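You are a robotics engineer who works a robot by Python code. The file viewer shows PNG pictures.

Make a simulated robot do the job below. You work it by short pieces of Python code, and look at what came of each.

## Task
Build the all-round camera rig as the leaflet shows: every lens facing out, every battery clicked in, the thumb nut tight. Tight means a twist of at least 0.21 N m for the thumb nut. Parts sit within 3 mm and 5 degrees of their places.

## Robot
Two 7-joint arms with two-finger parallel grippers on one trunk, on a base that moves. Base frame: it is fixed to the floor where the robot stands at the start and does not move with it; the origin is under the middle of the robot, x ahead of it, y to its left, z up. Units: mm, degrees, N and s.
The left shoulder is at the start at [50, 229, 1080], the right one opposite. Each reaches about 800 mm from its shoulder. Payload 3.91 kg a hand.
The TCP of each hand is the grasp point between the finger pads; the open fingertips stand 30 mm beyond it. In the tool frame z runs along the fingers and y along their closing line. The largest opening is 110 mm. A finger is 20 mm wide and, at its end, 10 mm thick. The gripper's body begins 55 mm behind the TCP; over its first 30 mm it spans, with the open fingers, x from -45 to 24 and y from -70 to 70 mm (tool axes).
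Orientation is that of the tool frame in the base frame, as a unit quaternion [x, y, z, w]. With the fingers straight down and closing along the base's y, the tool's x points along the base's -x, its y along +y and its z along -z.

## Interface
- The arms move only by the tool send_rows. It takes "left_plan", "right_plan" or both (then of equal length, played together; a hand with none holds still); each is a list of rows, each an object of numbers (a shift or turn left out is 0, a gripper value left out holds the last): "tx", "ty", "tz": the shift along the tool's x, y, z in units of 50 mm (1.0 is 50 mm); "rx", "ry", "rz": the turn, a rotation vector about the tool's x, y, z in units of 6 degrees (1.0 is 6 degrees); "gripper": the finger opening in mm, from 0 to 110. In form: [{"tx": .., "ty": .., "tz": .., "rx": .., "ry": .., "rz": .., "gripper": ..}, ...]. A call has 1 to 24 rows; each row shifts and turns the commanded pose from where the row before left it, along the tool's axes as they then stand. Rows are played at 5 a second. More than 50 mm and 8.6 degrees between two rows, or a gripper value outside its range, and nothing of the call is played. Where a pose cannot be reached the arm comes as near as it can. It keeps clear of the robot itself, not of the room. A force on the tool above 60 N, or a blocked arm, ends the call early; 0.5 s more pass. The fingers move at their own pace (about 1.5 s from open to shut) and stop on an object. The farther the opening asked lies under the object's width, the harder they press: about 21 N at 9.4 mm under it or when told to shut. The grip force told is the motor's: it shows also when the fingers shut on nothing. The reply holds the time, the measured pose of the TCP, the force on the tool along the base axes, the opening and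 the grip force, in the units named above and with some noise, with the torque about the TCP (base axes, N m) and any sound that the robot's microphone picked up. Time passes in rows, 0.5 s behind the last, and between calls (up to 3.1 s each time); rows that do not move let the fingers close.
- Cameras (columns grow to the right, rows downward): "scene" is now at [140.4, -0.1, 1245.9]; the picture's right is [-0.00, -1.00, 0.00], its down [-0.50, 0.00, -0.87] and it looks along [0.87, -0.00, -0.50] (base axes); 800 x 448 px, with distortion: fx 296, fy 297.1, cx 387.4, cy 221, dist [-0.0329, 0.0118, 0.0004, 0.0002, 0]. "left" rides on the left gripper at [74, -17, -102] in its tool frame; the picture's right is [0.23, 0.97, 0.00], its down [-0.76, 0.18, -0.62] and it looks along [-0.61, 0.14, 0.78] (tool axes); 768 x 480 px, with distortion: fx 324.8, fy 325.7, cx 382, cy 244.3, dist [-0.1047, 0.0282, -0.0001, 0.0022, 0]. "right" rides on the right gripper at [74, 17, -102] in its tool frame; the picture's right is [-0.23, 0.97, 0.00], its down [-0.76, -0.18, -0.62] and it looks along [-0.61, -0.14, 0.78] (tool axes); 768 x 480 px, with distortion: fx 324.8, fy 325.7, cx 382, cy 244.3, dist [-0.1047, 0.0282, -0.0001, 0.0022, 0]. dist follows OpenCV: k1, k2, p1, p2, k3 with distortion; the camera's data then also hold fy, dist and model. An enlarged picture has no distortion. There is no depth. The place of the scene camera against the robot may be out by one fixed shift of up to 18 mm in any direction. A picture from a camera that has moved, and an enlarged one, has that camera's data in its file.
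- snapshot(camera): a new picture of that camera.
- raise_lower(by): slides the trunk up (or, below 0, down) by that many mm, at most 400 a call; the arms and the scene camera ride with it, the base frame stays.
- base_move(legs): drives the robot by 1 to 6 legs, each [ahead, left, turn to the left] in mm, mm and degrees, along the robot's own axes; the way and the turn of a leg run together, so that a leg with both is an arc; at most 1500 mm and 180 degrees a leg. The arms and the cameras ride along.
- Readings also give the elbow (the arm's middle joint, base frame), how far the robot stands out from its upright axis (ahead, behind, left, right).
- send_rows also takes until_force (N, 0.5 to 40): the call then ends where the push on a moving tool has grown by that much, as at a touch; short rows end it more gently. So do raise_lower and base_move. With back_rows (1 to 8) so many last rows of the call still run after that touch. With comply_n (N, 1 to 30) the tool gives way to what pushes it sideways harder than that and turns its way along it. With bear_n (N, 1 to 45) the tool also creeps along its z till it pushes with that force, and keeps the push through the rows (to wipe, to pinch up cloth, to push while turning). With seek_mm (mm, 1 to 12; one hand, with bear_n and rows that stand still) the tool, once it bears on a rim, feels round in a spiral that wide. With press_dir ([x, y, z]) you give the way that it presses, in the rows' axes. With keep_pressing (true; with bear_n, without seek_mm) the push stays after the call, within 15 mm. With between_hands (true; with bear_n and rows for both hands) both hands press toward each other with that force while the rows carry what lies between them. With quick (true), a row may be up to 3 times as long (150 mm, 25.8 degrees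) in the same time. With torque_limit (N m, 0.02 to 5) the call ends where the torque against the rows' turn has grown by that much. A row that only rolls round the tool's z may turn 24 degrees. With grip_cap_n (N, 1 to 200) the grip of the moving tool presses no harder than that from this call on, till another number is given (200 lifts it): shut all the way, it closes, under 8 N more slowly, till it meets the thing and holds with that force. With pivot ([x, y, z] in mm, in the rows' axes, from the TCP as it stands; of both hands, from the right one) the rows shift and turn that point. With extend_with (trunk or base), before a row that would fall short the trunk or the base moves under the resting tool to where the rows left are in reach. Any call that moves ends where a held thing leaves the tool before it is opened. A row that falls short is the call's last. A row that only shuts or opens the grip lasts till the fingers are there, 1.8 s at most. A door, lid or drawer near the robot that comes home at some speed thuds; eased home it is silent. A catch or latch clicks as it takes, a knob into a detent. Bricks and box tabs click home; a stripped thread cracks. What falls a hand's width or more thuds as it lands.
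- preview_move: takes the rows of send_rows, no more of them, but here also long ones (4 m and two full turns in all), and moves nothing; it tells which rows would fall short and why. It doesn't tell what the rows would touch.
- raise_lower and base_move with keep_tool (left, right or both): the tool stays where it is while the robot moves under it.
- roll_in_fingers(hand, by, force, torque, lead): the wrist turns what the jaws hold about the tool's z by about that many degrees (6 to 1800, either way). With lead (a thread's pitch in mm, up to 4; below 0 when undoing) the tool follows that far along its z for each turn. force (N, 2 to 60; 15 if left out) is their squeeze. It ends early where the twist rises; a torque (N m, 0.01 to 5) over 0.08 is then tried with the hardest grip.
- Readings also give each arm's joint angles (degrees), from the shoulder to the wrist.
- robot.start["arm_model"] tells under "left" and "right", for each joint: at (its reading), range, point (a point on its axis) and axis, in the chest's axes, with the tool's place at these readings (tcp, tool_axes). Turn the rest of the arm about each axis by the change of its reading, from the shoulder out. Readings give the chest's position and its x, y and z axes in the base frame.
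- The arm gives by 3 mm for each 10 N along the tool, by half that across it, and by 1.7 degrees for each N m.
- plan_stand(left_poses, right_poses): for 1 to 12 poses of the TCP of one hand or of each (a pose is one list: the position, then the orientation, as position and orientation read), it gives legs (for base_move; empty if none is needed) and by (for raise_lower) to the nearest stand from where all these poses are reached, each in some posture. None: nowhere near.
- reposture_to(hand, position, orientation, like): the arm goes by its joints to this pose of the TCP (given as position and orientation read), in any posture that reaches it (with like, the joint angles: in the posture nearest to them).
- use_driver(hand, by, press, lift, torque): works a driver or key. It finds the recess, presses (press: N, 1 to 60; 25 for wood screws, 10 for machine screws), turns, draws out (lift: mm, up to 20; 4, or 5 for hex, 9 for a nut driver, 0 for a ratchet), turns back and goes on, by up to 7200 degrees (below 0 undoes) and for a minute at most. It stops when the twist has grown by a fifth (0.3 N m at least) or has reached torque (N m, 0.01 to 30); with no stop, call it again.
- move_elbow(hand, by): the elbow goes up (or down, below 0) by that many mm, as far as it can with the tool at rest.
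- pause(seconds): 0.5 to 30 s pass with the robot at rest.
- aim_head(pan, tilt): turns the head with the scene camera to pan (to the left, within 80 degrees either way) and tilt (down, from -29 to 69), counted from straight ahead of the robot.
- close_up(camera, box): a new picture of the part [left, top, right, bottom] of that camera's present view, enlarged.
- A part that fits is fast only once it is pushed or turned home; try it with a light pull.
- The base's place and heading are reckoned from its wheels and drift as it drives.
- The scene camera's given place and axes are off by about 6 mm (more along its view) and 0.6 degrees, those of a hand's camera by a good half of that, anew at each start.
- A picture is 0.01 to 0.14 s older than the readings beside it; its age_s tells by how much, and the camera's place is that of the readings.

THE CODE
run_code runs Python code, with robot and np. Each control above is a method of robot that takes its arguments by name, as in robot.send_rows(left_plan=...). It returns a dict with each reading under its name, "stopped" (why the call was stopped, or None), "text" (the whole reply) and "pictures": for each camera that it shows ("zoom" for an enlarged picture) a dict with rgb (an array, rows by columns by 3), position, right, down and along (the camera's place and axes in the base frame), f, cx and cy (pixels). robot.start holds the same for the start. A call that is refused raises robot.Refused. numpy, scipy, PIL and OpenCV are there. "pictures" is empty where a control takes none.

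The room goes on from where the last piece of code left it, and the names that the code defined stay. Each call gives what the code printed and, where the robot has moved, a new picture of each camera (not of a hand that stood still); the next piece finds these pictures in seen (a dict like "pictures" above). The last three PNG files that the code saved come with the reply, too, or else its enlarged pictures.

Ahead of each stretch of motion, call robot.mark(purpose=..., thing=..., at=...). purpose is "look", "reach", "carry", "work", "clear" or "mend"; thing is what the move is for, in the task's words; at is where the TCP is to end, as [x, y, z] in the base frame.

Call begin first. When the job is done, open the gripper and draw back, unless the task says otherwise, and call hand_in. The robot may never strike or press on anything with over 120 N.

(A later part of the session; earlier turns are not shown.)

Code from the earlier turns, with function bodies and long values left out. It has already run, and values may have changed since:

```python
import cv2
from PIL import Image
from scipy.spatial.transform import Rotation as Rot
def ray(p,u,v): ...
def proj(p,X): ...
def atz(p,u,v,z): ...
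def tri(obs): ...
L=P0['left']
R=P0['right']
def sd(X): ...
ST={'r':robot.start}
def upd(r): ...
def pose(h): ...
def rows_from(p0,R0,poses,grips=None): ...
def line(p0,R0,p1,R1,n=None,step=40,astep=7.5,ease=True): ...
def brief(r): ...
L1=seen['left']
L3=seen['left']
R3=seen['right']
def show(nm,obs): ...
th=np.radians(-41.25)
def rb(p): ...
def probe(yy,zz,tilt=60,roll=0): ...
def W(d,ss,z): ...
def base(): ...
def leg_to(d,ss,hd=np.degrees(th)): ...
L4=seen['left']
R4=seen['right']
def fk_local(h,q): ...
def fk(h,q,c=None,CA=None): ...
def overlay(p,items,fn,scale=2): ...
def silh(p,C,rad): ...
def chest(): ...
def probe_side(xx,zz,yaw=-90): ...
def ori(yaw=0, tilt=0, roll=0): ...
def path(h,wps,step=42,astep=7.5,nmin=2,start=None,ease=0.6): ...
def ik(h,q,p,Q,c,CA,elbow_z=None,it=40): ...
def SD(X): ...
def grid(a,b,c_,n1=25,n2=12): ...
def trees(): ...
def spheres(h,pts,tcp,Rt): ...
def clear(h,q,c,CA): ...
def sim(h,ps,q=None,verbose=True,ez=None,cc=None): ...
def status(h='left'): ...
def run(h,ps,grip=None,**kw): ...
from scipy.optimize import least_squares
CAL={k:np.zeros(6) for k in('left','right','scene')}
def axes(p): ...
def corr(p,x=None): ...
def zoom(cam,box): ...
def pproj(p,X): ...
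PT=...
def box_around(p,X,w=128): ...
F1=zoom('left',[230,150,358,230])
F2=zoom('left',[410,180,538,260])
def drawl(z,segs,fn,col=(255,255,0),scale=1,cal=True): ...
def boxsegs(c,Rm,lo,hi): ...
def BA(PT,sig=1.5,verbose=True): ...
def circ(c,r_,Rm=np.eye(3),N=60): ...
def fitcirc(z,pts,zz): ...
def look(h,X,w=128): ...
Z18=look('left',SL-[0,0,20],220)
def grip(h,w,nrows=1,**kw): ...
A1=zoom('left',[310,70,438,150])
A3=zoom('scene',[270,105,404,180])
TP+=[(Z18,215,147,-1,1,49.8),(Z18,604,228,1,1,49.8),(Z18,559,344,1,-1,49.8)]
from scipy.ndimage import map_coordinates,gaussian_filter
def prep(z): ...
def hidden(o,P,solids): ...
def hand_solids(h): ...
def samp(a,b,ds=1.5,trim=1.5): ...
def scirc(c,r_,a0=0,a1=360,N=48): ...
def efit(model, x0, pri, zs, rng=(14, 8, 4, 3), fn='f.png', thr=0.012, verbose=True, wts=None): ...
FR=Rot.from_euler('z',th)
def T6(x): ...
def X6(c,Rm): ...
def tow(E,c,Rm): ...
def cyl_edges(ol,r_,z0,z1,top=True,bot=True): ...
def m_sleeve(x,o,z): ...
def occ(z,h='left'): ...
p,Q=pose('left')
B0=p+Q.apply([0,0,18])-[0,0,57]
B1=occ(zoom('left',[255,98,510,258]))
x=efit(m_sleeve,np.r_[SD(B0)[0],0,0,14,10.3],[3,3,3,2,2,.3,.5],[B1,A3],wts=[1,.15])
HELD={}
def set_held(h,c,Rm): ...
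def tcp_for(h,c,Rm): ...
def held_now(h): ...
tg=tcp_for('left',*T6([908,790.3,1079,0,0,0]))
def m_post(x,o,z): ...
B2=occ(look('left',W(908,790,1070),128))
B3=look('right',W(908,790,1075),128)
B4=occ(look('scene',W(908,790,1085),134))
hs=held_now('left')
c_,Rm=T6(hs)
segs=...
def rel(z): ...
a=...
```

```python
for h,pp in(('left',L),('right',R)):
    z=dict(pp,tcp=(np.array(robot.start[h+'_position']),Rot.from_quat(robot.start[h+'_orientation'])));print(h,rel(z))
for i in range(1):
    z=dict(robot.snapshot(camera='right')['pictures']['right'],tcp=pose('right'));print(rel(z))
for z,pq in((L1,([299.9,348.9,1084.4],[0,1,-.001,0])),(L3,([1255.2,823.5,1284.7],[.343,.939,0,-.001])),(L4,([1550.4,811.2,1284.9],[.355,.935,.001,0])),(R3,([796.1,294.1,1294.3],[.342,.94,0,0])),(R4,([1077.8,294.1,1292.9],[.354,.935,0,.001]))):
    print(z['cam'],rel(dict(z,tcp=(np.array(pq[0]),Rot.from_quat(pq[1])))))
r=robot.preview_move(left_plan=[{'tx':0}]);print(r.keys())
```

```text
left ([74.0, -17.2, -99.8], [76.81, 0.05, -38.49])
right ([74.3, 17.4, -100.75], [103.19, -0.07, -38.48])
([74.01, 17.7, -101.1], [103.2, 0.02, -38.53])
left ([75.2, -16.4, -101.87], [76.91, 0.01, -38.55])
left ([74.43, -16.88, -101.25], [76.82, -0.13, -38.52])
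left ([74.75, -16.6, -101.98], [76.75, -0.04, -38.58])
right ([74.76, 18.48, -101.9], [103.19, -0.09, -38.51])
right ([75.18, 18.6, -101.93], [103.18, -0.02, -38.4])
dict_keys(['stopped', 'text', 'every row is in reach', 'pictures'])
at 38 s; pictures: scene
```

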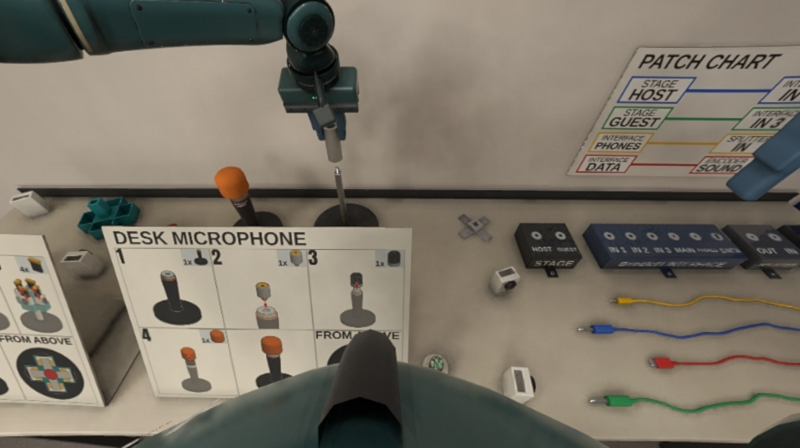

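```python
MOUNT={'left':(np.array([74.6,-17.4,-101.9]),Rot.from_euler('ZYX',[76.87,0,-38.53],degrees=True)),'right':(np.array([74.6,17.4,-101.9]),Rot.from_euler('ZYX',[103.13,0,-38.53],degrees=True))}
def tcp_of(z):
    t,Rm=MOUNT[z['cam']];Q=Rot.from_matrix(axes(z))*Rm.inv();return np.array(z['position'])-Q.apply(t),Q
def snap(cam): return dict(robot.snapshot(camera=cam)['pictures'][cam],cam=cam)
PC={}
def pose(h):
    key=(ST['r']['t'],h)
    if key not in PC: PC[key]=tcp_of(snap(h))
    return PC[key][0].copy(),PC[key][1]
for z in (F1,F2,Z18,B1,B2): z['tcp']=tcp_of(z)
PT['n1'].append((B2,389,28));PT['n2'].append((B2,496,55))
import inspect
src=None
def BA(PT,sig=1.5,verbose=True):
    names=list(PT);cams=['left','right','scene']
    vk=lambda p:(p['cam'],)+tuple(np.round(np.array(p['position'])/3))
    views=sorted({vk(o[0]) for k in names for o in PT[k]})
    X0=np.array([tri([(corr(p),u,v) for p,u,v in PT[k]])[0] for k in names])
    pri=np.r_[[3.]*3,[.35]*3,[3.]*3,[.35]*3,[12]*3,[.6]*3,.4,.4,.4];vp=np.tile([.9]*3+[.1]*3,len(views));nv=21+6*len(views)
    def res(x,full=False):
        cal=x[:18].reshape(3,6);fd=x[18:21];vv=x[21:nv].reshape(-1,6);X=x[nv:].reshape(-1,3);out=[];cache={}
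        for i,k in enumerate(names):
            for p,u,v in PT[k]:
                if id(p) not in cache: cache[id(p)]=corr(p,cal[cams.index(p['cam'])]+vv[views.index(vk(p))])
                out.append((pproj(cache[id(p)],X[i])[0]-[u,v])/(sig if p['f']>500 else 0.8))
        for p,u,v,sy,sx,op in TP:
            Xt=p['tcp'][0]+p['tcp'][1].apply([sx*(9.8+fd[0]),sy*(op/2+0.6+fd[1]),29.8+fd[2]])
            out.append((pproj(corr(p,cal[cams.index(p['cam'])]),Xt)[0]-[u,v])/2)
        out=np.array(out)
        return out if full else np.r_[out.ravel(),x[:21]/pri,vv.ravel()/vp]
    x0=np.r_[np.concatenate([CAL[c_] for c_ in cams]),np.zeros(3+6*len(views)),X0.ravel()]
    o=least_squares(res,x0,loss='soft_l1',f_scale=2)
    sg=np.sqrt(np.diag(np.linalg.inv(o.jac.T@o.jac)))
    for i,c_ in enumerate(cams): CAL[c_]=o.x[6*i:6*i+6];print(c_,np.round(CAL[c_],2).tolist(),'+-',np.round(sg[6*i:6*i+6],2).tolist())
    X=o.x[nv:].reshape(-1,3);e=np.linalg.norm(res(o.x,True),axis=1);j=0
    for i,k in enumerate(names):
        if verbose is True or (verbose and k in verbose): print(k,SD(X[i])[0],e[j:j+len(PT[k])])
        j+=len(PT[k])
    print('finger',np.round(o.x[18:21],2).tolist(),e[j:])
    for v_,d_ in zip(views,o.x[21:nv].reshape(-1,6)): print(v_[0],SD(np.array(v_[1:])*3)[0],np.round(d_,2).tolist())
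    return dict(zip(names,X))
XP=BA(PT,verbose=['tip','n1','n2','f1','f2','c1','b2','b4','sleeve'])
def joint(mh,mt,nh,nt,cams):
    def m(x,o,z):
        sh=np.zeros(3)
        if z['cam'] in cams: i=nh+nt+3*cams.index(z['cam']);sh=W(*x[i:i+3])
        E1,s1=mh(x[:nh],o-sh,z);E2,s2=mt(x[nh:nh+nt],o-sh,z)
        E=np.vstack([E1,E2]);E[:,:3]+=sh
        return E,[(c+sh,a,b,c2) for c,a,b,c2 in s1+s2]
    return m
def m_sleeve(x,o,z):
    c,Rm=T6([x[0],x[1],x[2],0,x[3],x[4]]);ol=(o-c)@Rm
    return tow(np.vstack([cyl_edges(ol,14,0,70),scirc([0,0,70],14),scirc([0,0,70],10.3)]),c,Rm),[(c,Rm,(-9.5,-9.5,0.3),(9.5,9.5,69))]
B5=occ(zoom('left',[235,60,555,260]));occ(B2);occ(B3);occ(B4)
xs=efit(m_sleeve,[907,792,1079.5,0,0],[3,3,3,1,1],[B5],fn=None)
xp=efit(m_post,[910,792.6,1043,0,11.8,13.6,60],[3,3,1,3,.3,.3,.01],[B2],fn=None)
x=efit(joint(m_sleeve,m_post,5,7,['right','scene']),np.r_[xs,xp,0,-2,0,0,-1,0],[2,2,2,.5,.5,3,3,1.5,3,.3,.3,.01]+[2]*6,[B5,B2,B3,B4],rng=(10,6,4,3))
```

```text
left [0.86, -1.66, 3.02, -0.22, -0.07, 0.17] +- [0.37, 0.54, 1.45, 0.15, 0.14, 0.13]
right [-0.72, 1.32, -2.12, -0.08, -0.02, -0.25] +- [2.41, 1.98, 2.56, 0.19, 0.2, 0.17]
scene [1.12, -1.19, -10.53, -0.03, 0.67, 0.25] +- [2.83, 2.02, 2.75, 0.2, 0.25, 0.17]
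sleeve [ 986.9 1536.2  928.5] [0.5 0.9 0.5 1.5 0.4]
c1 [ 952.4 1423.5  931.1] [0.7 1.2 1.  0.3 1.1 0.4]
b2 [ 903.5 1454.6  860. ] [0.4 0.3 0.4]
b4 [ 940.4 1347.2  859.4] [0.3 0.2 0.1]
tip [ 908.9  790.2 1056.9] [0.1 0.1 0.2]
n1 [ 903.5  785.  1043.4] [0.7 0.9 0.5 0.5]
n2 [ 903.6  796.2 1042.9] [0.8 0.6 0.7 0.4]
f1 [904.3 784.5 887. ] [0.2 0.4 0.5]
f2 [903.7 795.8 887.4] [0.1 0.5 0.4]
finger [-0.1, 0.13, 0.01] [0.5 0.3 0.1 0.4 0.5 0.5]
left [ 761.7  787.7 1254. ] [0.64, 0.46, 0.42, -0.05, 0.04, 0.04]
left [ 798.9  772.5 1224. ] [-0.83, -0.37, -0.29, 0.02, -0.03, -0.02]
left [ 554.4 1615.5 1386. ] [-0.09, -0.01, -0.15, -0.03, -0.04, -0.01]
left [ 774.6 1373.6 1254. ] [0.12, -0.71, 0.97, 0.02, 0.05, -0.01]
left [ 740.2 1562.9 1323. ] [-0.0, -0.04, -0.17, -0.0, -0.02, 0.0]
left [ 858.5 1519.  1071. ] [0.82, 0.33, -0.32, 0.0, -0.02, 0.06]
left [ 875.4 1517.9 1005. ] [-0.57, 0.06, -0.15, 0.02, 0.01, -0.03]
right [ 536.1  362.4 1395. ] [0.07, -0.19, -0.1, 0.05, 0.01, -0.03]
right [ 542.8  950.8 1395. ] [-0.13, 0.31, -0.08, -0.06, -0.02, 0.01]
scene [ 443.1  695.9 1413. ] [-0.0, -0.03, -0.02, 0.03, 0.02, -0.01]
scene [ 454.1 1284.  1413. ] [0.01, 0.02, -0.04, -0.03, -0.0, 0.02]
fit [908.18, 791.36, 1078.82, -0.15, -0.05] +- [0.28, 0.13, 0.28, 0.2, 0.14] [(142, 0.18)]
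fit [909.95, 791.95, 1042.64, 0.14, 11.4, 13.61, 60.0] +- [0.61, 0.15, 0.96, 1.5, 0.17, 0.27, 0.01] [(40, 1.31)]
Traceback (most recent call last):
  File "code48", line 58, in <module>
    x=efit(joint(m_sleeve,m_post,5,7,['right','scene']),np.r_[xs,xp,0,-2,0,0,-1,0],[2,2,2,.5,.5,3,3,1.5,3,.3,.3,.01]+[2]*6,[B5,B2,B3,B4],rng=(10,6,4,3))
  File "code44", line 52, in efit
    o=least_squares(res,x,x_scale=np.minimum(pri,1));x=o.x
  File "code44", line 48, in res
    if len(idx): out.append(((pproj(p,E[idx,:3])-tg)*nv).sum(1)*w/1.5)
                                      ~^^^^^^^^
IndexError: index 298 is out of bounds for axis 0 with size 298
at 38 s; pictures: 182_zoom.png
```

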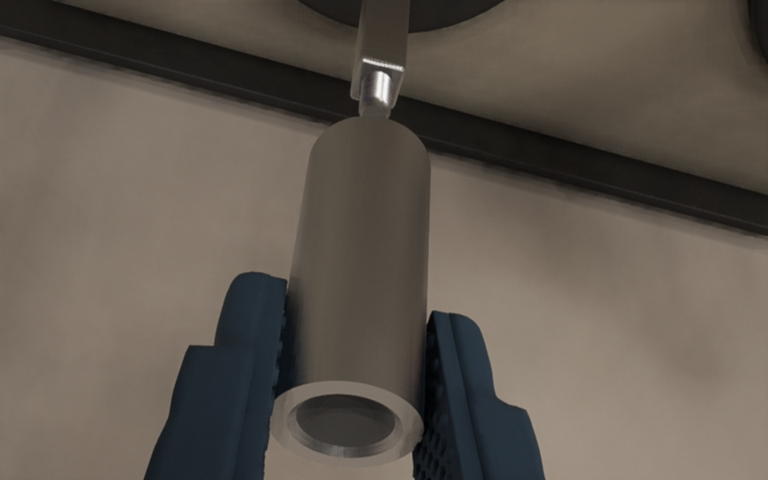

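```python
def samp(a,b,N=12,trim=1.5):
    a=np.array(a,float);b=np.array(b,float);L_=np.linalg.norm(b-a);t=(b-a)/L_
    u=np.linspace(trim,L_-trim,N)[:,None];return np.c_[a+t*u,np.tile(t,(N,1))]
def m_post(x,o,z):
    c,Rm=T6([x[0],x[1],x[2],x[3],0,0]);a=x[4]/2;ol=(o-c)@Rm;E=[]
    cs=[(a,a),(a,-a),(-a,-a),(-a,a)]
    ang=[np.arctan2(*(np.array([[ol[1],-ol[0]],[-ol[0],-ol[1]]])@(np.array(q)-ol[:2]))) for q in cs]
    for i in(int(np.argmin(ang)),int(np.argmax(ang))): E.append(samp((*cs[i],-x[6]),(*cs[i],0),20))
    for i in range(4):
        nrm=(np.array(cs[i])+cs[(i+1)%4])/2
        e=samp((*cs[i],0),(*cs[(i+1)%4],0),8,1.2)
        if (ol[:2]-nrm)@nrm>0: e[:,2]-=.3;e[:,:2]-=nrm/a*.3
        E.append(e)
    E.append(scirc([0,0,x[5]],2.8,N=20))
    return tow(np.vstack(E),c,Rm),[(c,Rm,(-a+.8,-a+.8,-150),(a-.8,a-.8,-.6)),(c,Rm,(-3.6,-3.6,0),(3.6,3.6,x[5]-.5))]
x=efit(joint(m_sleeve,m_post,5,7,['right','scene']),np.r_[xs,xp,0,-2,0,0,-1,0],[2,2,2,.5,.5,3,3,1.5,3,.3,.3,.01]+[2]*6,[B5,B2,B3,B4],rng=(10,6,4,3))
print('miss',x[5:8]-x[:3])
```

```text
fit [908.33, 791.45, 1078.68, -0.12, -0.03, 909.44, 791.62, 1042.78, -0.23, 11.36, 13.71, 60.0, 0.07, -1.48, 0.68, -0.33, -0.33, -0.07] +- [0.16, 0.06, 0.23, 0.15, 0.09, 0.23, 0.09, 0.35, 1.02, 0.1, 0.18, 0.01, 1.03, 1.2, 0.94, 1.05, 0.25, 0.68] [(202, 0.29), (78, 0.32), (113, 0.19), (211, 0.61)]
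miss [  1.1   0.2 -35.9]
at 38 s; pictures: f.png
```

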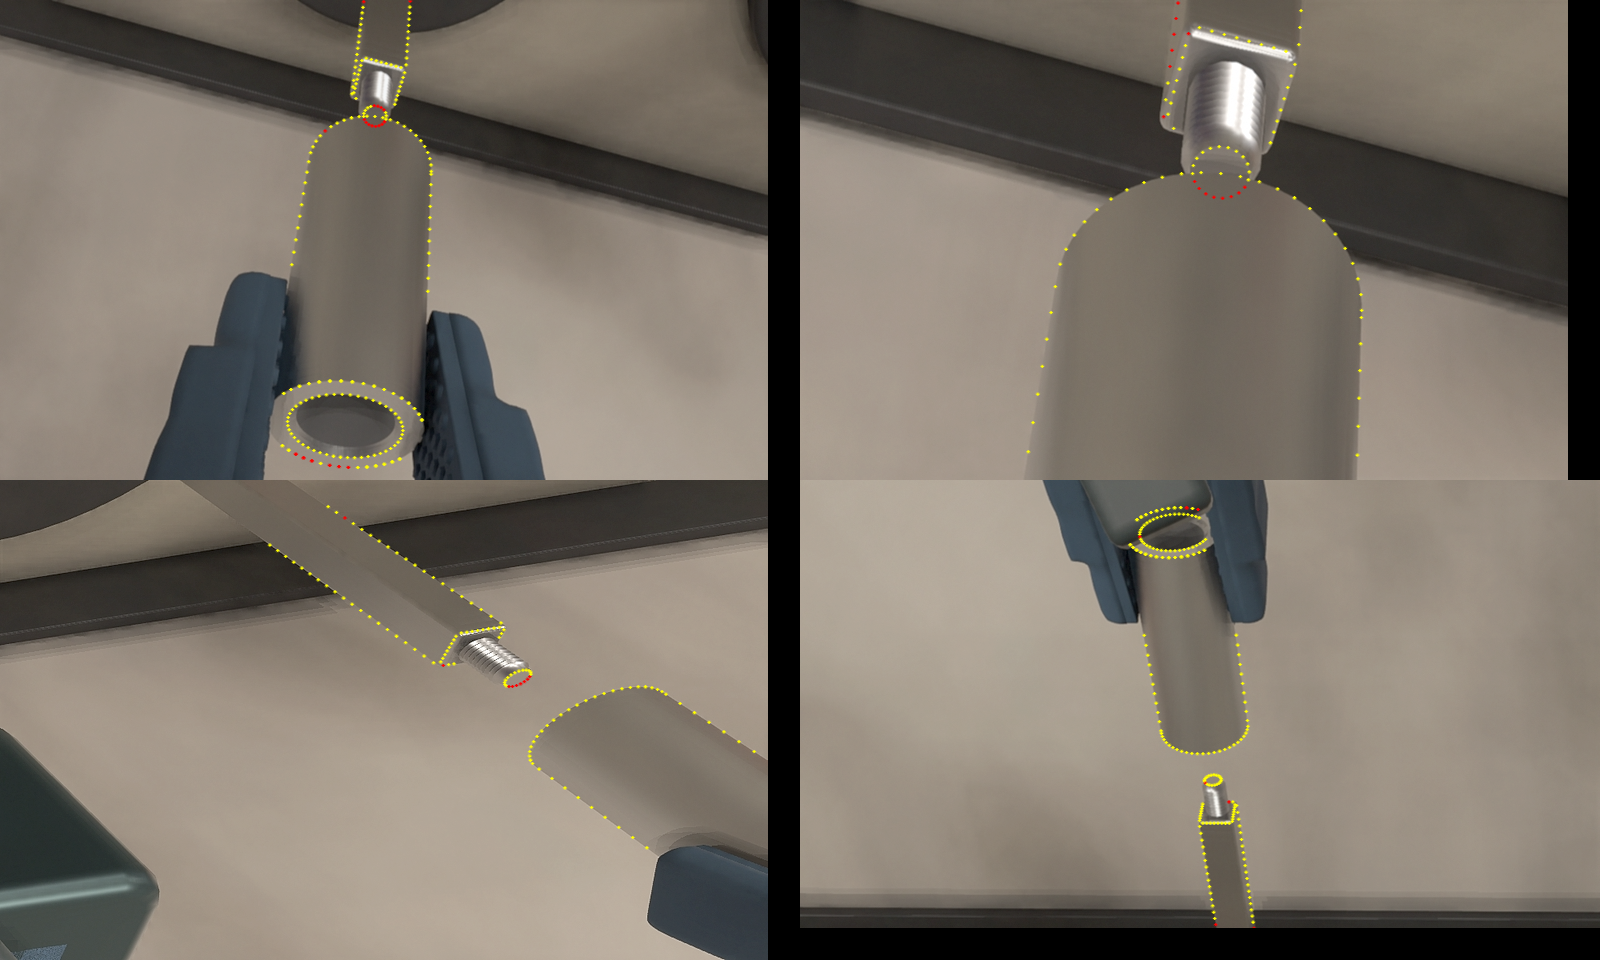

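```python
set_held('left',*T6([x[0],x[1],x[2],0,x[3],x[4]]))
def hp(*a): return tcp_for('left',*T6(a))
tx,ty=909.4,791.5
r=run('left',path('left',[hp(tx,ty,1066,0,0,0),hp(tx,ty,1020,0,0,0)],step=8,ease=1),until_force=6);print(np.round(held_now('left'),2).tolist())
B3=look('right',W(908,790,1050),128);B2=look('left',W(908,790,1010),160)
```

```text
left t 40.6 stopped None | tcp [ 903.8  790.1 1092.6] yaw,tilt,roll [0.77, 19.91, -0.04] open 27.0 grip 20.9 F [ 0.1 -0.6 -0.8] T [0.0, 0.03, 0.02]
   q [104.7, 20.7, -113.4, 81.2, 88.7, -64.4, 62.2] clear ((82, 'micleaf', 'cam'), (107, 'body'), array([ 655.5, 1017.6, 1345.6])) chest [ 318.8  694.  1278. ]
[909.86, 790.12, 1018.67, 0.02, -0.03, -0.13]
at 41 s; pictures: scene, left, 187_zoom.png, 190_zoom.png
```

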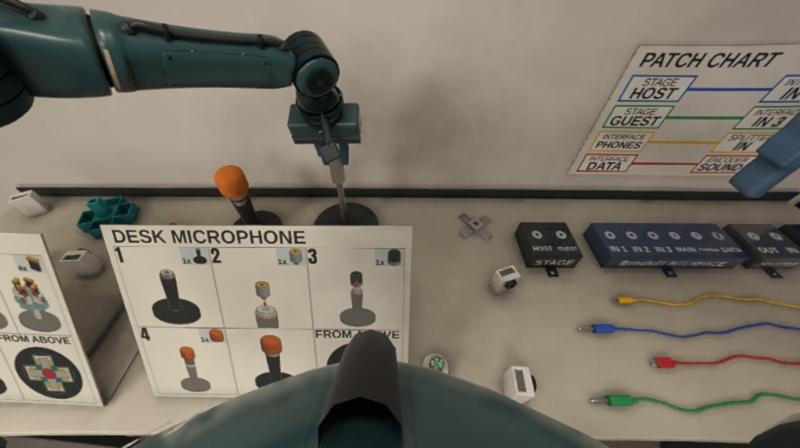

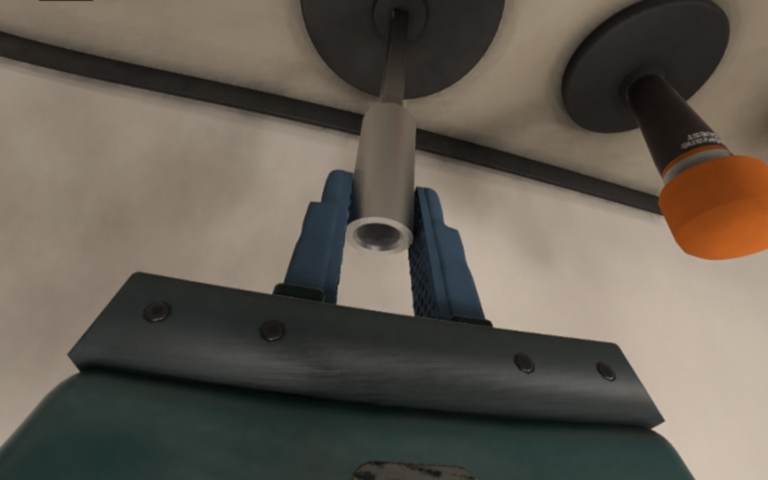

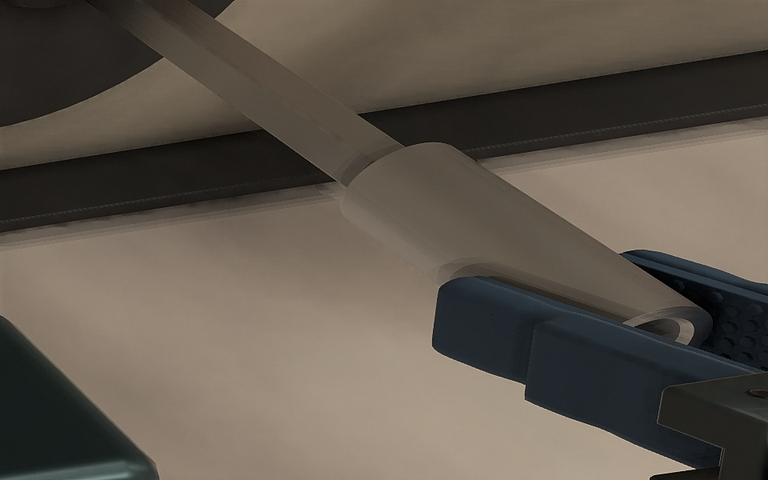

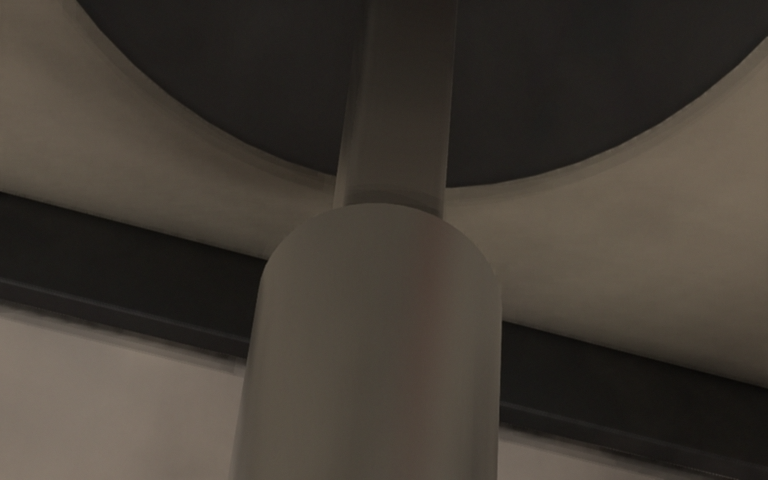

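```python
def rel_path(h,dv,step=8,ease=1):
    p,Q=pose(h);return path(h,[(p+W(*dv),Q)],step=step,ease=ease)
ps=rel_path('left',(0,0,-87),step=8);sim('left',ps[-2:])
r=run('left',ps,until_force=6);print(np.round(held_now('left'),2).tolist())
B3=look('right',W(908,790,1020),160);B4=look('scene',W(890,790,1050),160)
```

```text
0 [ 904.  790. 1012.] err 0.0 (75, 'micleaf', 'cam') wall (106, 'body') elb [ 665. 1007. 1305.] [  97.   18. -117.   78.   83.  -57.   66.]
1 [ 904.  790. 1006.] err 0.0 (78, 'micleaf', 'cam') wall (106, 'body') elb [ 666. 1006. 1301.] [  96.   18. -118.   78.   82.  -56.   66.]
left t 44.5 stopped None | tcp [ 903.3  790.8 1007.7] yaw,tilt,roll [0.72, 19.73, 0.17] open 27.0 grip 20.8 F [-2.8 -1.2  0.5] T [-0.01, 0.07, -0.01]
   q [95.2, 18.4, -116.6, 77.6, 81.4, -57.3, 65.3] clear ((77, 'micleaf', 'cam'), (106, 'body'), array([ 665.8, 1005.8, 1299. ])) chest [ 318.4  693.7 1280.5]
[909.07, 791.03, 933.79, 0.04, 0.15, 0.06]
at 45 s; pictures: scene, left, 195_zoom.png, 198_zoom.png
```

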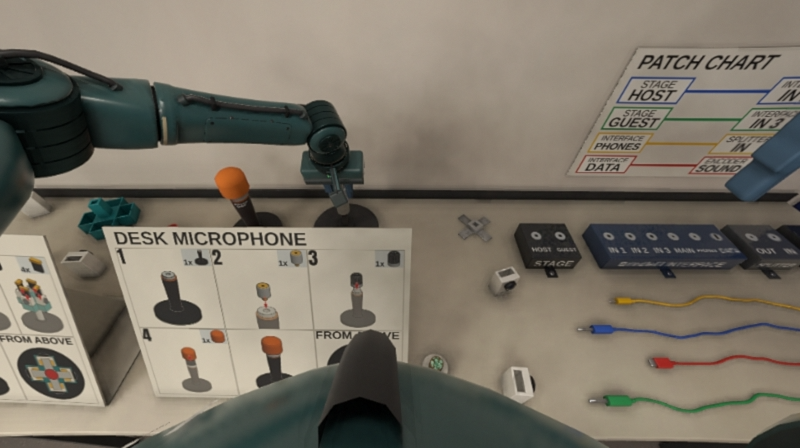

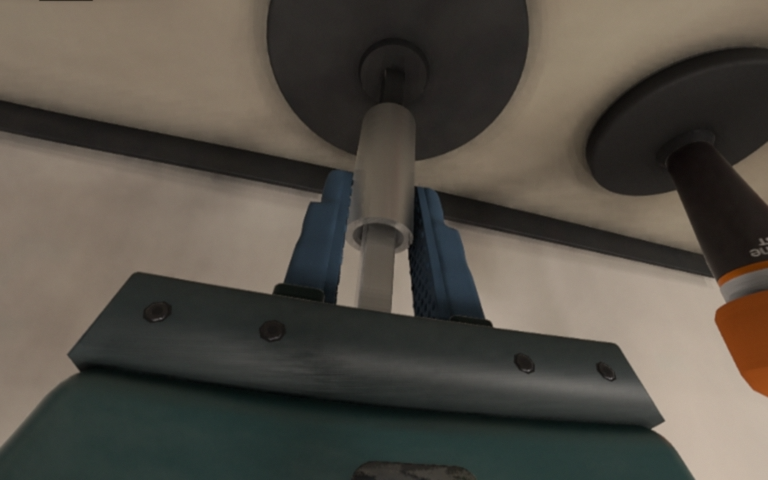

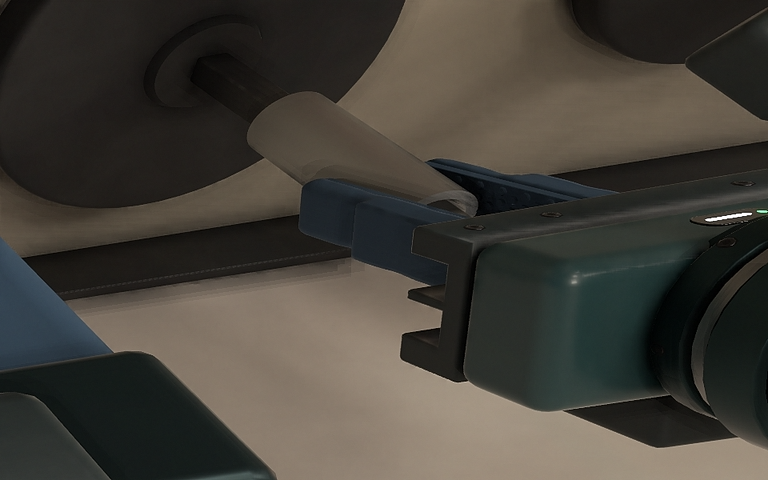

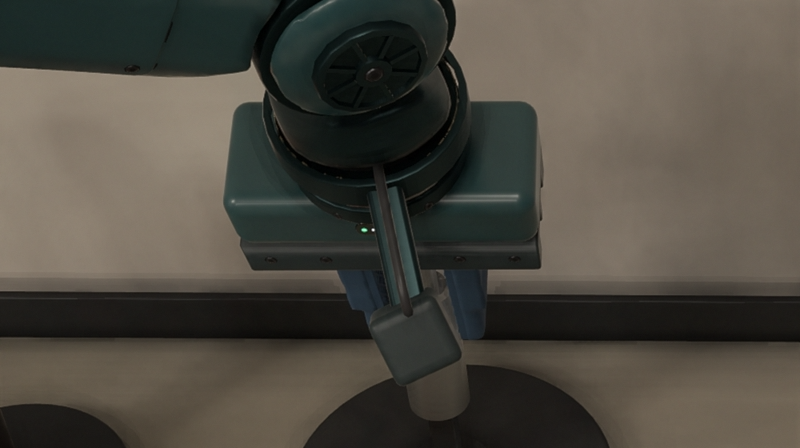

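```python
r=run('left',rel_path('left',(-0.3,0,-6),step=3),until_force=4);print(np.round(held_now('left'),2).tolist())
robot.mark(purpose='clear',thing='sleeve',at=W(880,1005,1170).tolist())
r=grip('left',46)
```

```text
left t 45.6 stopped None | tcp [ 904.1  790.2 1001.1] yaw,tilt,roll [0.52, 19.78, 0.28] open 27.0 grip 21.1 F [-0.5 -1.1 -0.8] T [-0.02, 0.12, 0.0]
   q [94.6, 18.3, -116.8, 77.5, 80.8, -56.9, 65.7] clear ((79, 'micleaf', 'cam'), (106, 'body'), array([ 666.4, 1005.4, 1295.7])) chest [ 318.7  693.8 1280.5]
[910.0, 790.6, 927.22, -0.12, 0.1, 0.17]
left t 46.2 stopped None | tcp [ 904.3  790.6 1001.1] yaw,tilt,roll [0.57, 19.78, 0.24] open 46.3 grip 0.1 F [-0.3 -0.8  0. ] T [0.0, 0.01, -0.01]
   q [94.6, 18.4, -116.8, 77.5, 80.8, -56.9, 65.7] clear ((79, 'micleaf', 'cam'), (106, 'body'), array([ 666.4, 1006. , 1295.6])) chest [ 318.8  693.9 1280.5]
at 46 s; pictures: scene, left
```

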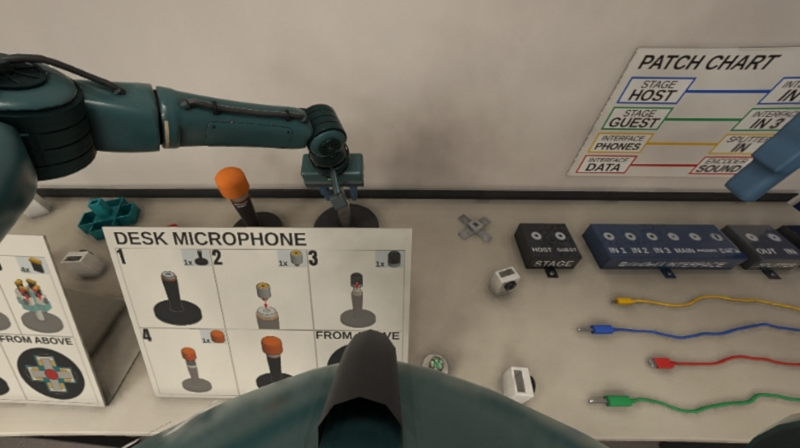

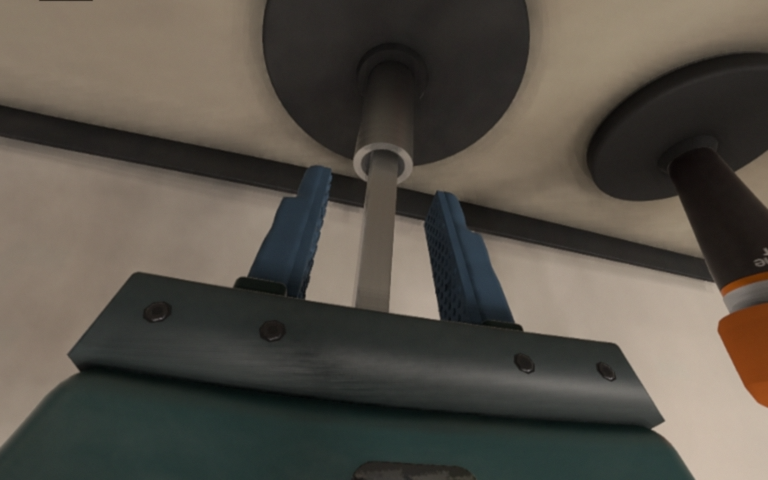

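```python
C1=occ(zoom('left',[230,0,560,206]));C2=occ(look('right',W(909,790,890),170))
def m_foot(x,o,z):
    # x: d,s,z(counter),R,h,  sleeve offsets
    c,Rm=T6([x[0],x[1],x[2],0,0,0]);ol=(o-c)@Rm;a=np.degrees(np.arctan2(ol[1],ol[0]))
    E=[scirc([0,0,x[4]-.6],x[3]-.3,a+105,a+255,50),scirc([0,0,0.6],x[3]-.3,a-60,a+60,30),scirc([0,0,x[5]+70],14),scirc([0,0,x[5]+70],10.3)]
    e=cyl_edges(ol,14,x[5],x[5]+70,top=False,bot=False);E.append(e)
    return tow(np.vstack(E),c,Rm),[(c,Rm,(-6,-6,0),(6,6,184)),(c,Rm,(-9.8,-9.8,0),(9.8,9.8,x[5]+69))]
def shifted(m,nm,cams):
    def f(x,o,z):
        sh=np.zeros(3)
        if z['cam'] in cams: i=nm+3*cams.index(z['cam']);sh=W(*x[i:i+3])
        E,s1=m(x[:nm],o-sh,z);E=E.copy();E[:,:3]+=sh
        return E,[(c+sh,a,b,c2) for c,a,b,c2 in s1]
    return f
x=efit(shifted(m_foot,6,['right']),[909.5,790.5,859.5,75,20,27.5,0,0,0],[3,3,1,4,4,2,1.5,1.5,1],[C1,C2],rng=(24,14,8,4,3))
c,CA=chest();cc=(c+W(0,405,0),CA)
Qh=ori(17.6,15)
ps=path('left',[(W(896,790,1075),ori(0,19)),(W(880,860,1150),ori(5,17)),(W(875,1000,1165),Qh)]);q=sim('left',ps)
st=(ps[-1][0]+W(0,405,0),Qh)
sim('left',path('left',[(W(930,1405,1030),Qh),(W(941,1408,925),Qh)],start=st),q=q,cc=cc);
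```

```text
fit [909.91, 789.64, 859.84, 79.15, 18.84, 27.4, 0.13, -0.95, -0.4] +- [0.47, 0.1, 0.68, 0.54, 1.17, 0.65, 0.65, 0.77, 0.74] [(151, 0.25), (163, 0.23)]
0 [ 901.  788. 1027.] err 0.0 (69, 'micleaf', 'cam') wall (109, 'body') elb [ 664. 1010. 1310.] [  97.   19. -116.   79.   83.  -59.   65.]
1 [ 897.  789. 1065.] err 0.0 (67, 'micleaf', 'cam') wall (112, 'body') elb [ 659. 1017. 1331.] [ 101.   21. -114.   82.   86.  -63.   63.]
2 [ 893.  800. 1100.] err 0.0 (79, 'micleaf', 'cam') wall (114, 'body') elb [ 652. 1029. 1349.] [ 105.   23. -112.   84.   89.  -66.   62.]
3 [ 886.  829. 1133.] err 0.0 (98, 'micleaf', 'cam') wall (118, 'body') elb [ 637. 1053. 1364.] [ 109.   28. -111.   86.   92.  -70.   61.]
4 [ 880.  863. 1151.] err 0.0 (111, 'micleaf', 'cam') wall (121, 'body') elb [ 622. 1076. 1371.] [ 111.   33. -111.   89.   93.  -72.   60.]
5 [ 876.  897. 1157.] err 0.0 (105, 'mic', 'tip') wall (121, 'body') elb [ 608. 1096. 1373.] [ 112.   37. -112.   90.   94.  -74.   59.]
6 [ 874.  935. 1162.] err 0.0 (82, 'mic', 'tip') wall (118, 'body') elb [ 594. 1116. 1371.] [ 114.   41. -113.   90.   94.  -75.   58.]
7 [ 875.  978. 1165.] err 0.0 (69, 'mic', 'tip') wall (114, 'body') elb [ 579. 1134. 1368.] [ 114.   46. -114.   88.   94.  -76.   56.]
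8 [ 875. 1000. 1165.] err 0.0 (67, 'mic', 'tip') wall (112, 'body') elb [ 572. 1141. 1365.] [ 115.   48. -114.   87.   94.  -77.   54.]
0 [ 888. 1405. 1143.] err 0.0 (121, 'rigleaf', 'cam') wall (99, 'body') elb [ 582. 1539. 1357.] [ 112.   46. -115.   84.   94.  -74.   54.]
1 [ 907. 1404. 1105.] err 0.0 (112, 'rigleaf', 'cam') wall (80, 'body') elb [ 598. 1527. 1341.] [ 107.   43. -115.   79.   93.  -70.   52.]
2 [ 921. 1404. 1066.] err 0.0 (112, 'rigleaf', 'cam') wall (65, 'body') elb [ 611. 1516. 1322.] [ 102.   40. -116.   74.   92.  -65.   51.]
3 [ 930. 1405. 1027.] err 0.0 (106, 'rigleaf', 'fore') wall (56, 'body') elb [ 622. 1506. 1302.] [  97.   38. -116.   69.   91.  -61.   50.]
4 [ 936. 1407.  987.] err 0.0 (80, 'rigleaf', 'fore') wall (50, 'body') elb [ 629. 1495. 1280.] [  92.   35. -117.   64.   91.  -57.   49.]
5 [ 940. 1408.  945.] err 0.0 (54, 'rigleaf', 'fore') wall (46, 'body') elb [ 636. 1482. 1256.] [  87.   33. -117.   59.   91.  -53.   47.]
6 [ 941. 1408.  925.] err 0.0 (42, 'rigleaf', 'fore') wall (46, 'body') elb [ 638. 1476. 1243.] [  84.   31. -117.   56.   91.  -51.   46.]
at 46 s; pictures: f.png
```

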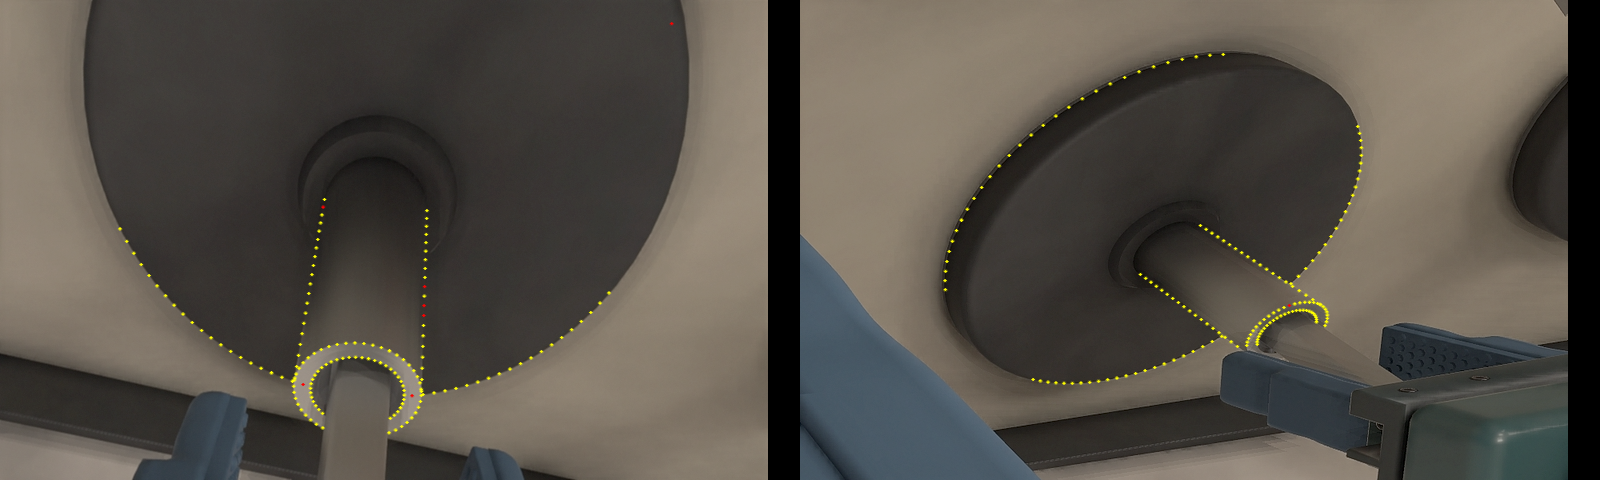

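```python
ps=path('left',[(W(896,790,1100),ori(0,19)),(W(880,860,1160),ori(5,17)),(W(875,1000,1168),Qh)])
r=run('left',ps,grip=50)
robot.mark(purpose='reach',thing='hub',at=W(941,1408,925).tolist())
def drive(d,ss):
    lg=leg_to(d,ss);r=upd(robot.base_move(legs=[lg]));status('left');print('base',sd(base()[0]),base()[1]);return r
r=drive(324,1100)
```

```text
left t 48.4 stopped None | tcp [ 872.9 1002.  1167.8] yaw,tilt,roll [17.69, 14.88, -0.29] open 50.1 grip 0.0 F [-0.  -0.1  0.1] T [0.01, -0.01, -0.03]
   q [116.0, 47.8, -115.2, 87.2, 95.5, -76.5, 54.1] clear ((70, 'mic', 'tip'), (112, 'body'), array([ 569.9, 1141.5, 1368.6])) chest [ 319.8  693.4 1279. ]
left t 52.4 stopped None | tcp [ 877.5 1417.6 1165.5] yaw,tilt,roll [17.47, 14.93, -0.27] open 50.1 grip 0.0 F [0.3 0.1 0.2] T [-0.01, 0.01, -0.01]
   q [115.9, 47.7, -115.2, 87.3, 95.5, -76.6, 54.2] clear ((132, 'rigleaf', 'cam'), (112, 'body'), array([ 571.9, 1559.5, 1368.3])) chest [ 319.5 1112.8 1279.1]
base [ 320.9 1110.7    0. ] -41.0
at 52 s; pictures: scene, right, left
```

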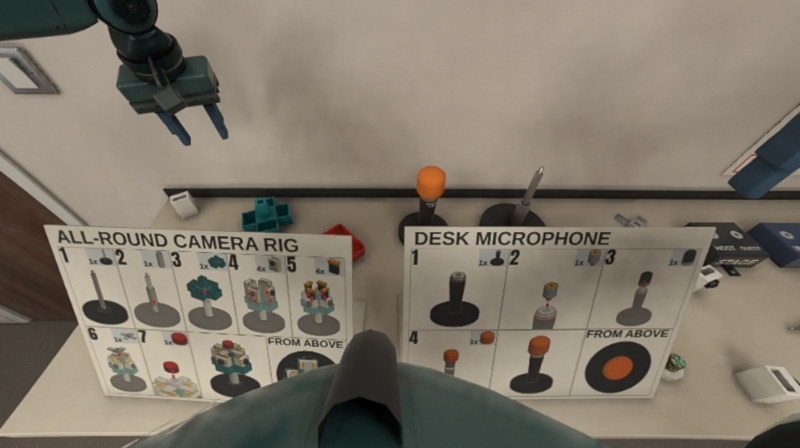

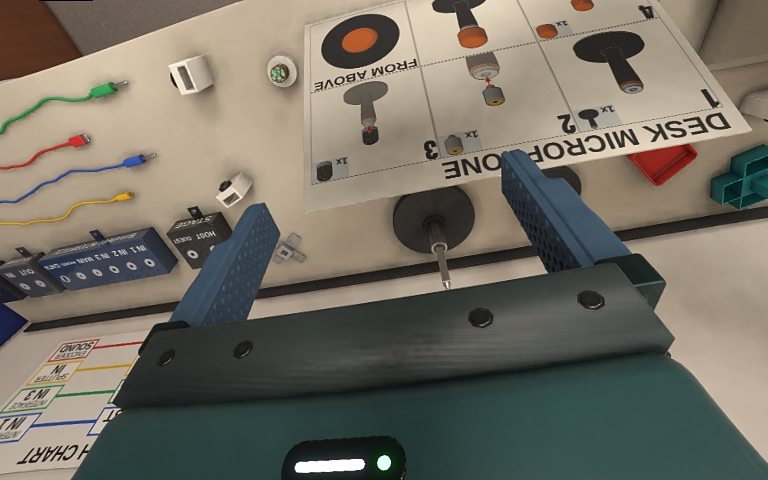

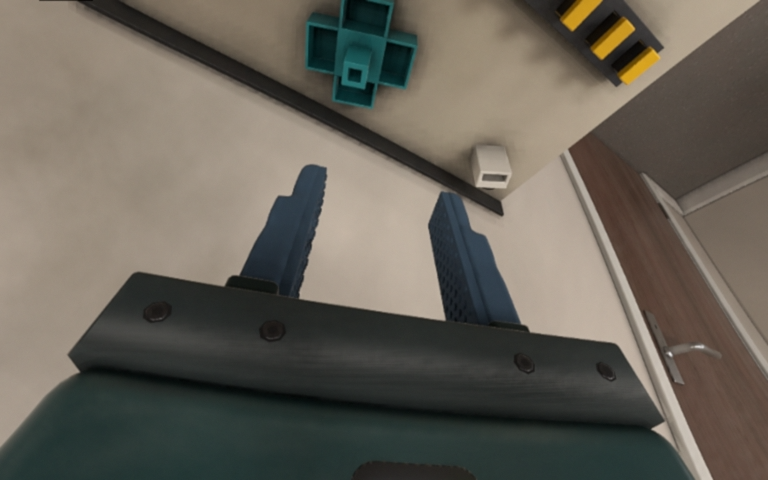

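```python
HD=np.array([24,57,29,11.5,71.5,6.2,2.7,24.5])
def rotz4(E):
    out=[]
    for k in range(4):
        Rm=Rot.from_euler('z',90*k,degrees=True).as_matrix();out.append(np.c_[E[:,:3]@Rm.T,E[:,3:]@Rm.T])
    return np.vstack(out)
RZ4=[Rot.from_euler('z',90*k,degrees=True).as_matrix() for k in range(4)]
def hub_local(D):
    a,L_,H,c_,T_,ho,w,i0=D
    E=[samp((L_,-a,H),(L_,a,H),10),samp((a,a,H),(L_,a,H),7),samp((a,-a,H),(L_,-a,H),7),
       samp((L_,-a,0),(L_,a,0),10),samp((a,a,0),(L_,a,0),6),samp((a,-a,0),(L_,-a,0),6),samp((L_,a,0),(L_,a,H),6),samp((L_,-a,0),(L_,-a,H),6),
       samp((L_-w,-a+w,H),(L_-w,a-w,H),10),samp((i0,a-w,H),(L_-w,a-w,H),7),samp((i0,-a+w,H),(L_-w,-a+w,H),7),samp((i0,-a+w,H),(i0,a-w,H),8),
       samp((c_,-c_,T_),(c_,c_,T_),8),samp((ho,-ho,T_),(ho,ho,T_),5,1.2),samp((c_,c_,H),(c_,c_,T_),6)]
    E=np.vstack(E);E=np.vstack([np.c_[E[:,:3]@R_.T,E[:,3:]@R_.T] for R_ in RZ4]);e=.35
    sol=[((-L_+e,-a+e,e),(L_-e,a-e,H-e)),((-a+e,-L_+e,e),(a-e,L_-e,H-e)),((-c_+e,-c_+e,e),(c_-e,c_-e,T_-e))]
    return E,sol
HL=hub_local(HD)
def m_hubD(x,o,z):
    c,Rm=T6([*x[:4],0,0]);E,sol=hub_local(x[4:12]);return tow(E,c,Rm),[(c,Rm,lo,hi) for lo,hi in sol]
def m_hub(x,o,z):
    c,Rm=T6(x[:6]);return tow(HL[0],c,Rm),[(c,Rm,lo,hi) for lo,hi in HL[1]]
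D1=zoom('left',[270,0,455,116]);D2=zoom('scene',[200,175,334,250])
h0=SD(atz(corr(snap('left')),355,74,931))[0];print(h0)
x=efit(shifted(m_hubD,12,['scene']),np.r_[h0[:2],859.7,17.6,HD,0,0,0],[3,3,.7,3]+[.7]*8+[2]*3,[D1],rng=(10,6,4,3))
```

```text
[ 938.4 1406.6  931. ]
fit [939.99, 1406.57, 859.71, 18.86, 24.33, 56.71, 29.07, 11.89, 71.24, 6.36, 2.8, 24.85, 0.0, 0.0, 0.0] +- [0.33, 0.1, 0.68, 0.09, 0.1, 0.16, 0.4, 0.11, 0.4, 0.15, 0.11, 0.14, 2.0, 2.0, 2.0] [(310, 0.28)]
at 52 s; pictures: f.png
```

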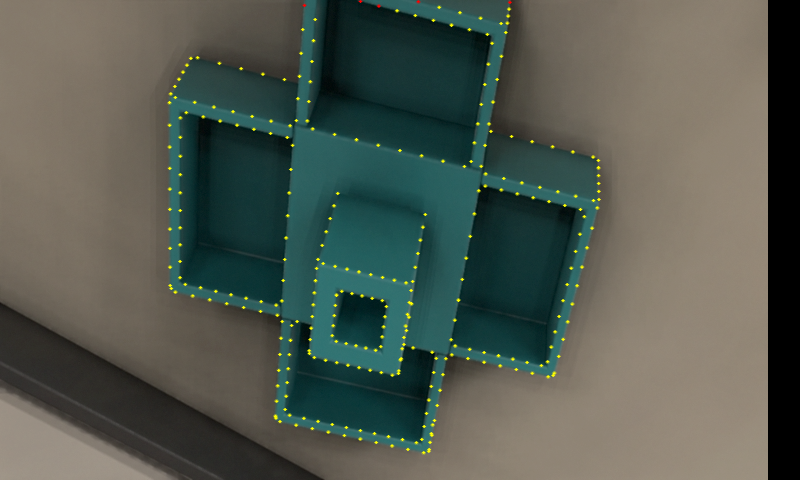

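```python
HD=x[4:12].copy();HL=hub_local(HD);OFF=np.array([-4,-3,0.])
Qh=ori(18.9,15);G=W(940,1406.6,914)-Qh.apply([0,0,12])
ps=path('left',[(G+W(-12,0,130),Qh),(G+[0,0,55],Qh)]);sim('left',ps[-1:])
r=run('left',ps,grip=46)
D1=occ(zoom('left',[215,0,555,212]))
x=efit(m_hubD,np.r_[940,1406.6,859.7,18.9,HD],[3,3,1,2]+[.3]*8,[D1],rng=(10,6,4,3))
```

```text
0 [ 937. 1406.  981.] err 0.0 (77, 'rigleaf', 'fore') wall (54, 'body') elb [ 636. 1500. 1280.] [  92.   34. -119.   65.   91.  -57.   53.]
left t 54.0 stopped None | tcp [ 934.  1404.8  982.4] yaw,tilt,roll [18.67, 15.21, 0.18] open 46.0 grip 0.2 F [ 0.5 -0.1 -0.3] T [0.01, 0.05, -0.04]
   q [92.4, 34.7, -118.0, 66.9, 89.7, -57.0, 53.9] clear ((77, 'rigleaf', 'fore'), (59, 'body'), array([ 634.1, 1504.5, 1281.5])) chest [ 319.9 1112.9 1279.7]
fit [939.34, 1407.27, 859.7, 18.85, 24.29, 56.72, 29.05, 11.92, 71.25, 6.33, 2.76, 24.88] +- [0.31, 0.18, 0.55, 0.09, 0.12, 0.2, 0.22, 0.1, 0.23, 0.16, 0.1, 0.14] [(322, 0.35)]
at 54 s; pictures: scene, left, f.png
```

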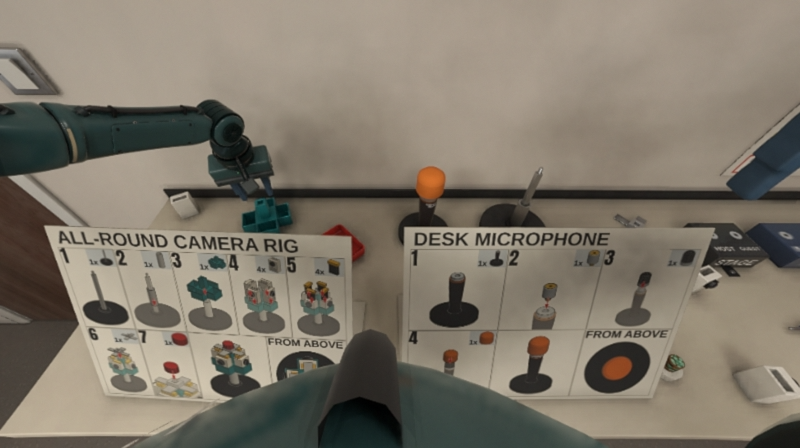

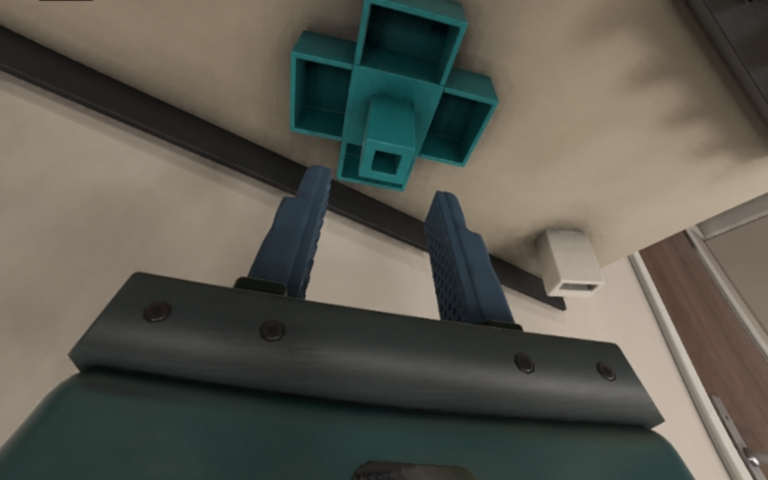

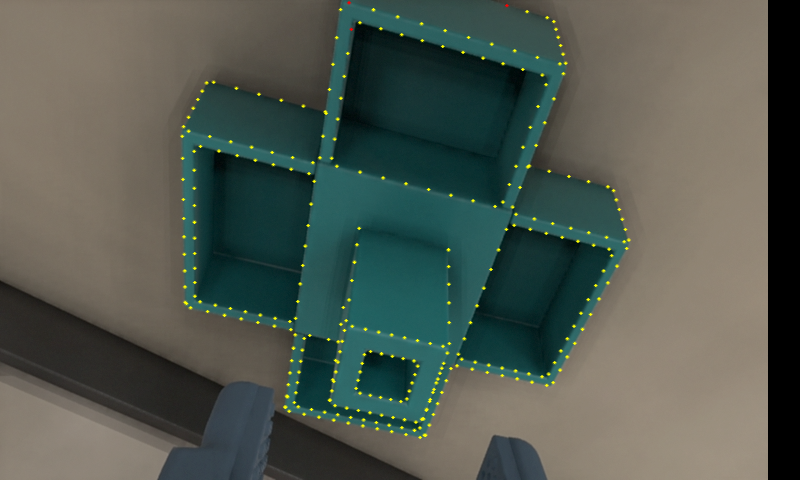

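```python
Qh=ori(18.85,15);G=W(939.4,1407.2,914.5)-Qh.apply([0,0,12])
r=run('left',path('left',[(G+[0,0,30],Qh),(G,Qh)],step=18),grip=42)
D1=occ(zoom('left',[175,0,595,262]))
x=efit(m_hub,[939.4,1407.2,859.7,18.9,0,0],[3,3,2,2,.3,.3],[D1],rng=(10,6,4,3))
def in_tool(h,X): p,Q=pose(h);return Q.inv().apply(X-p)
o=in_tool('left',W(x[0],x[1],x[2]+54.8));print('column in tool',o)
if abs(o[1])<2.5 and abs(o[0])<4: r=grip('left',0)
```

```text
left t 55.3 stopped None | tcp [ 936.2 1406.1  926.1] yaw,tilt,roll [19.29, 14.91, -0.2] open 42.0 grip 0.1 F [-0.8  0.2  0.5] T [-0.01, 0.0, 0.01]
   q [84.7, 31.7, -116.7, 59.5, 88.7, -52.2, 52.2] clear ((40, 'rigleaf', 'fore'), (55, 'body'), array([ 640.2, 1490.3, 1245.6])) chest [ 319.9 1112.9 1279.7]
fit [938.21, 1407.17, 859.68, 18.88, -0.02, 0.03] +- [0.14, 0.13, 0.18, 0.13, 0.17, 0.14] [(239, 0.44)]
column in tool [ 0.8  0.4 11.8]
left t 56.0 stopped None | tcp [ 937.2 1406.1  927.3] yaw,tilt,roll [19.24, 14.54, -0.13] open 24.2 grip 20.8 F [-0.7 -0.5 -0.3] T [0.0, 0.08, 0.04]
   q [84.6, 31.6, -116.6, 59.1, 89.2, -52.7, 51.6] clear ((40, 'rigleaf', 'fore'), (55, 'body'), array([ 640.5, 1489.8, 1245.1])) chest [ 319.9 1112.9 1279.7]
at 56 s; pictures: scene, left, f.png
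```

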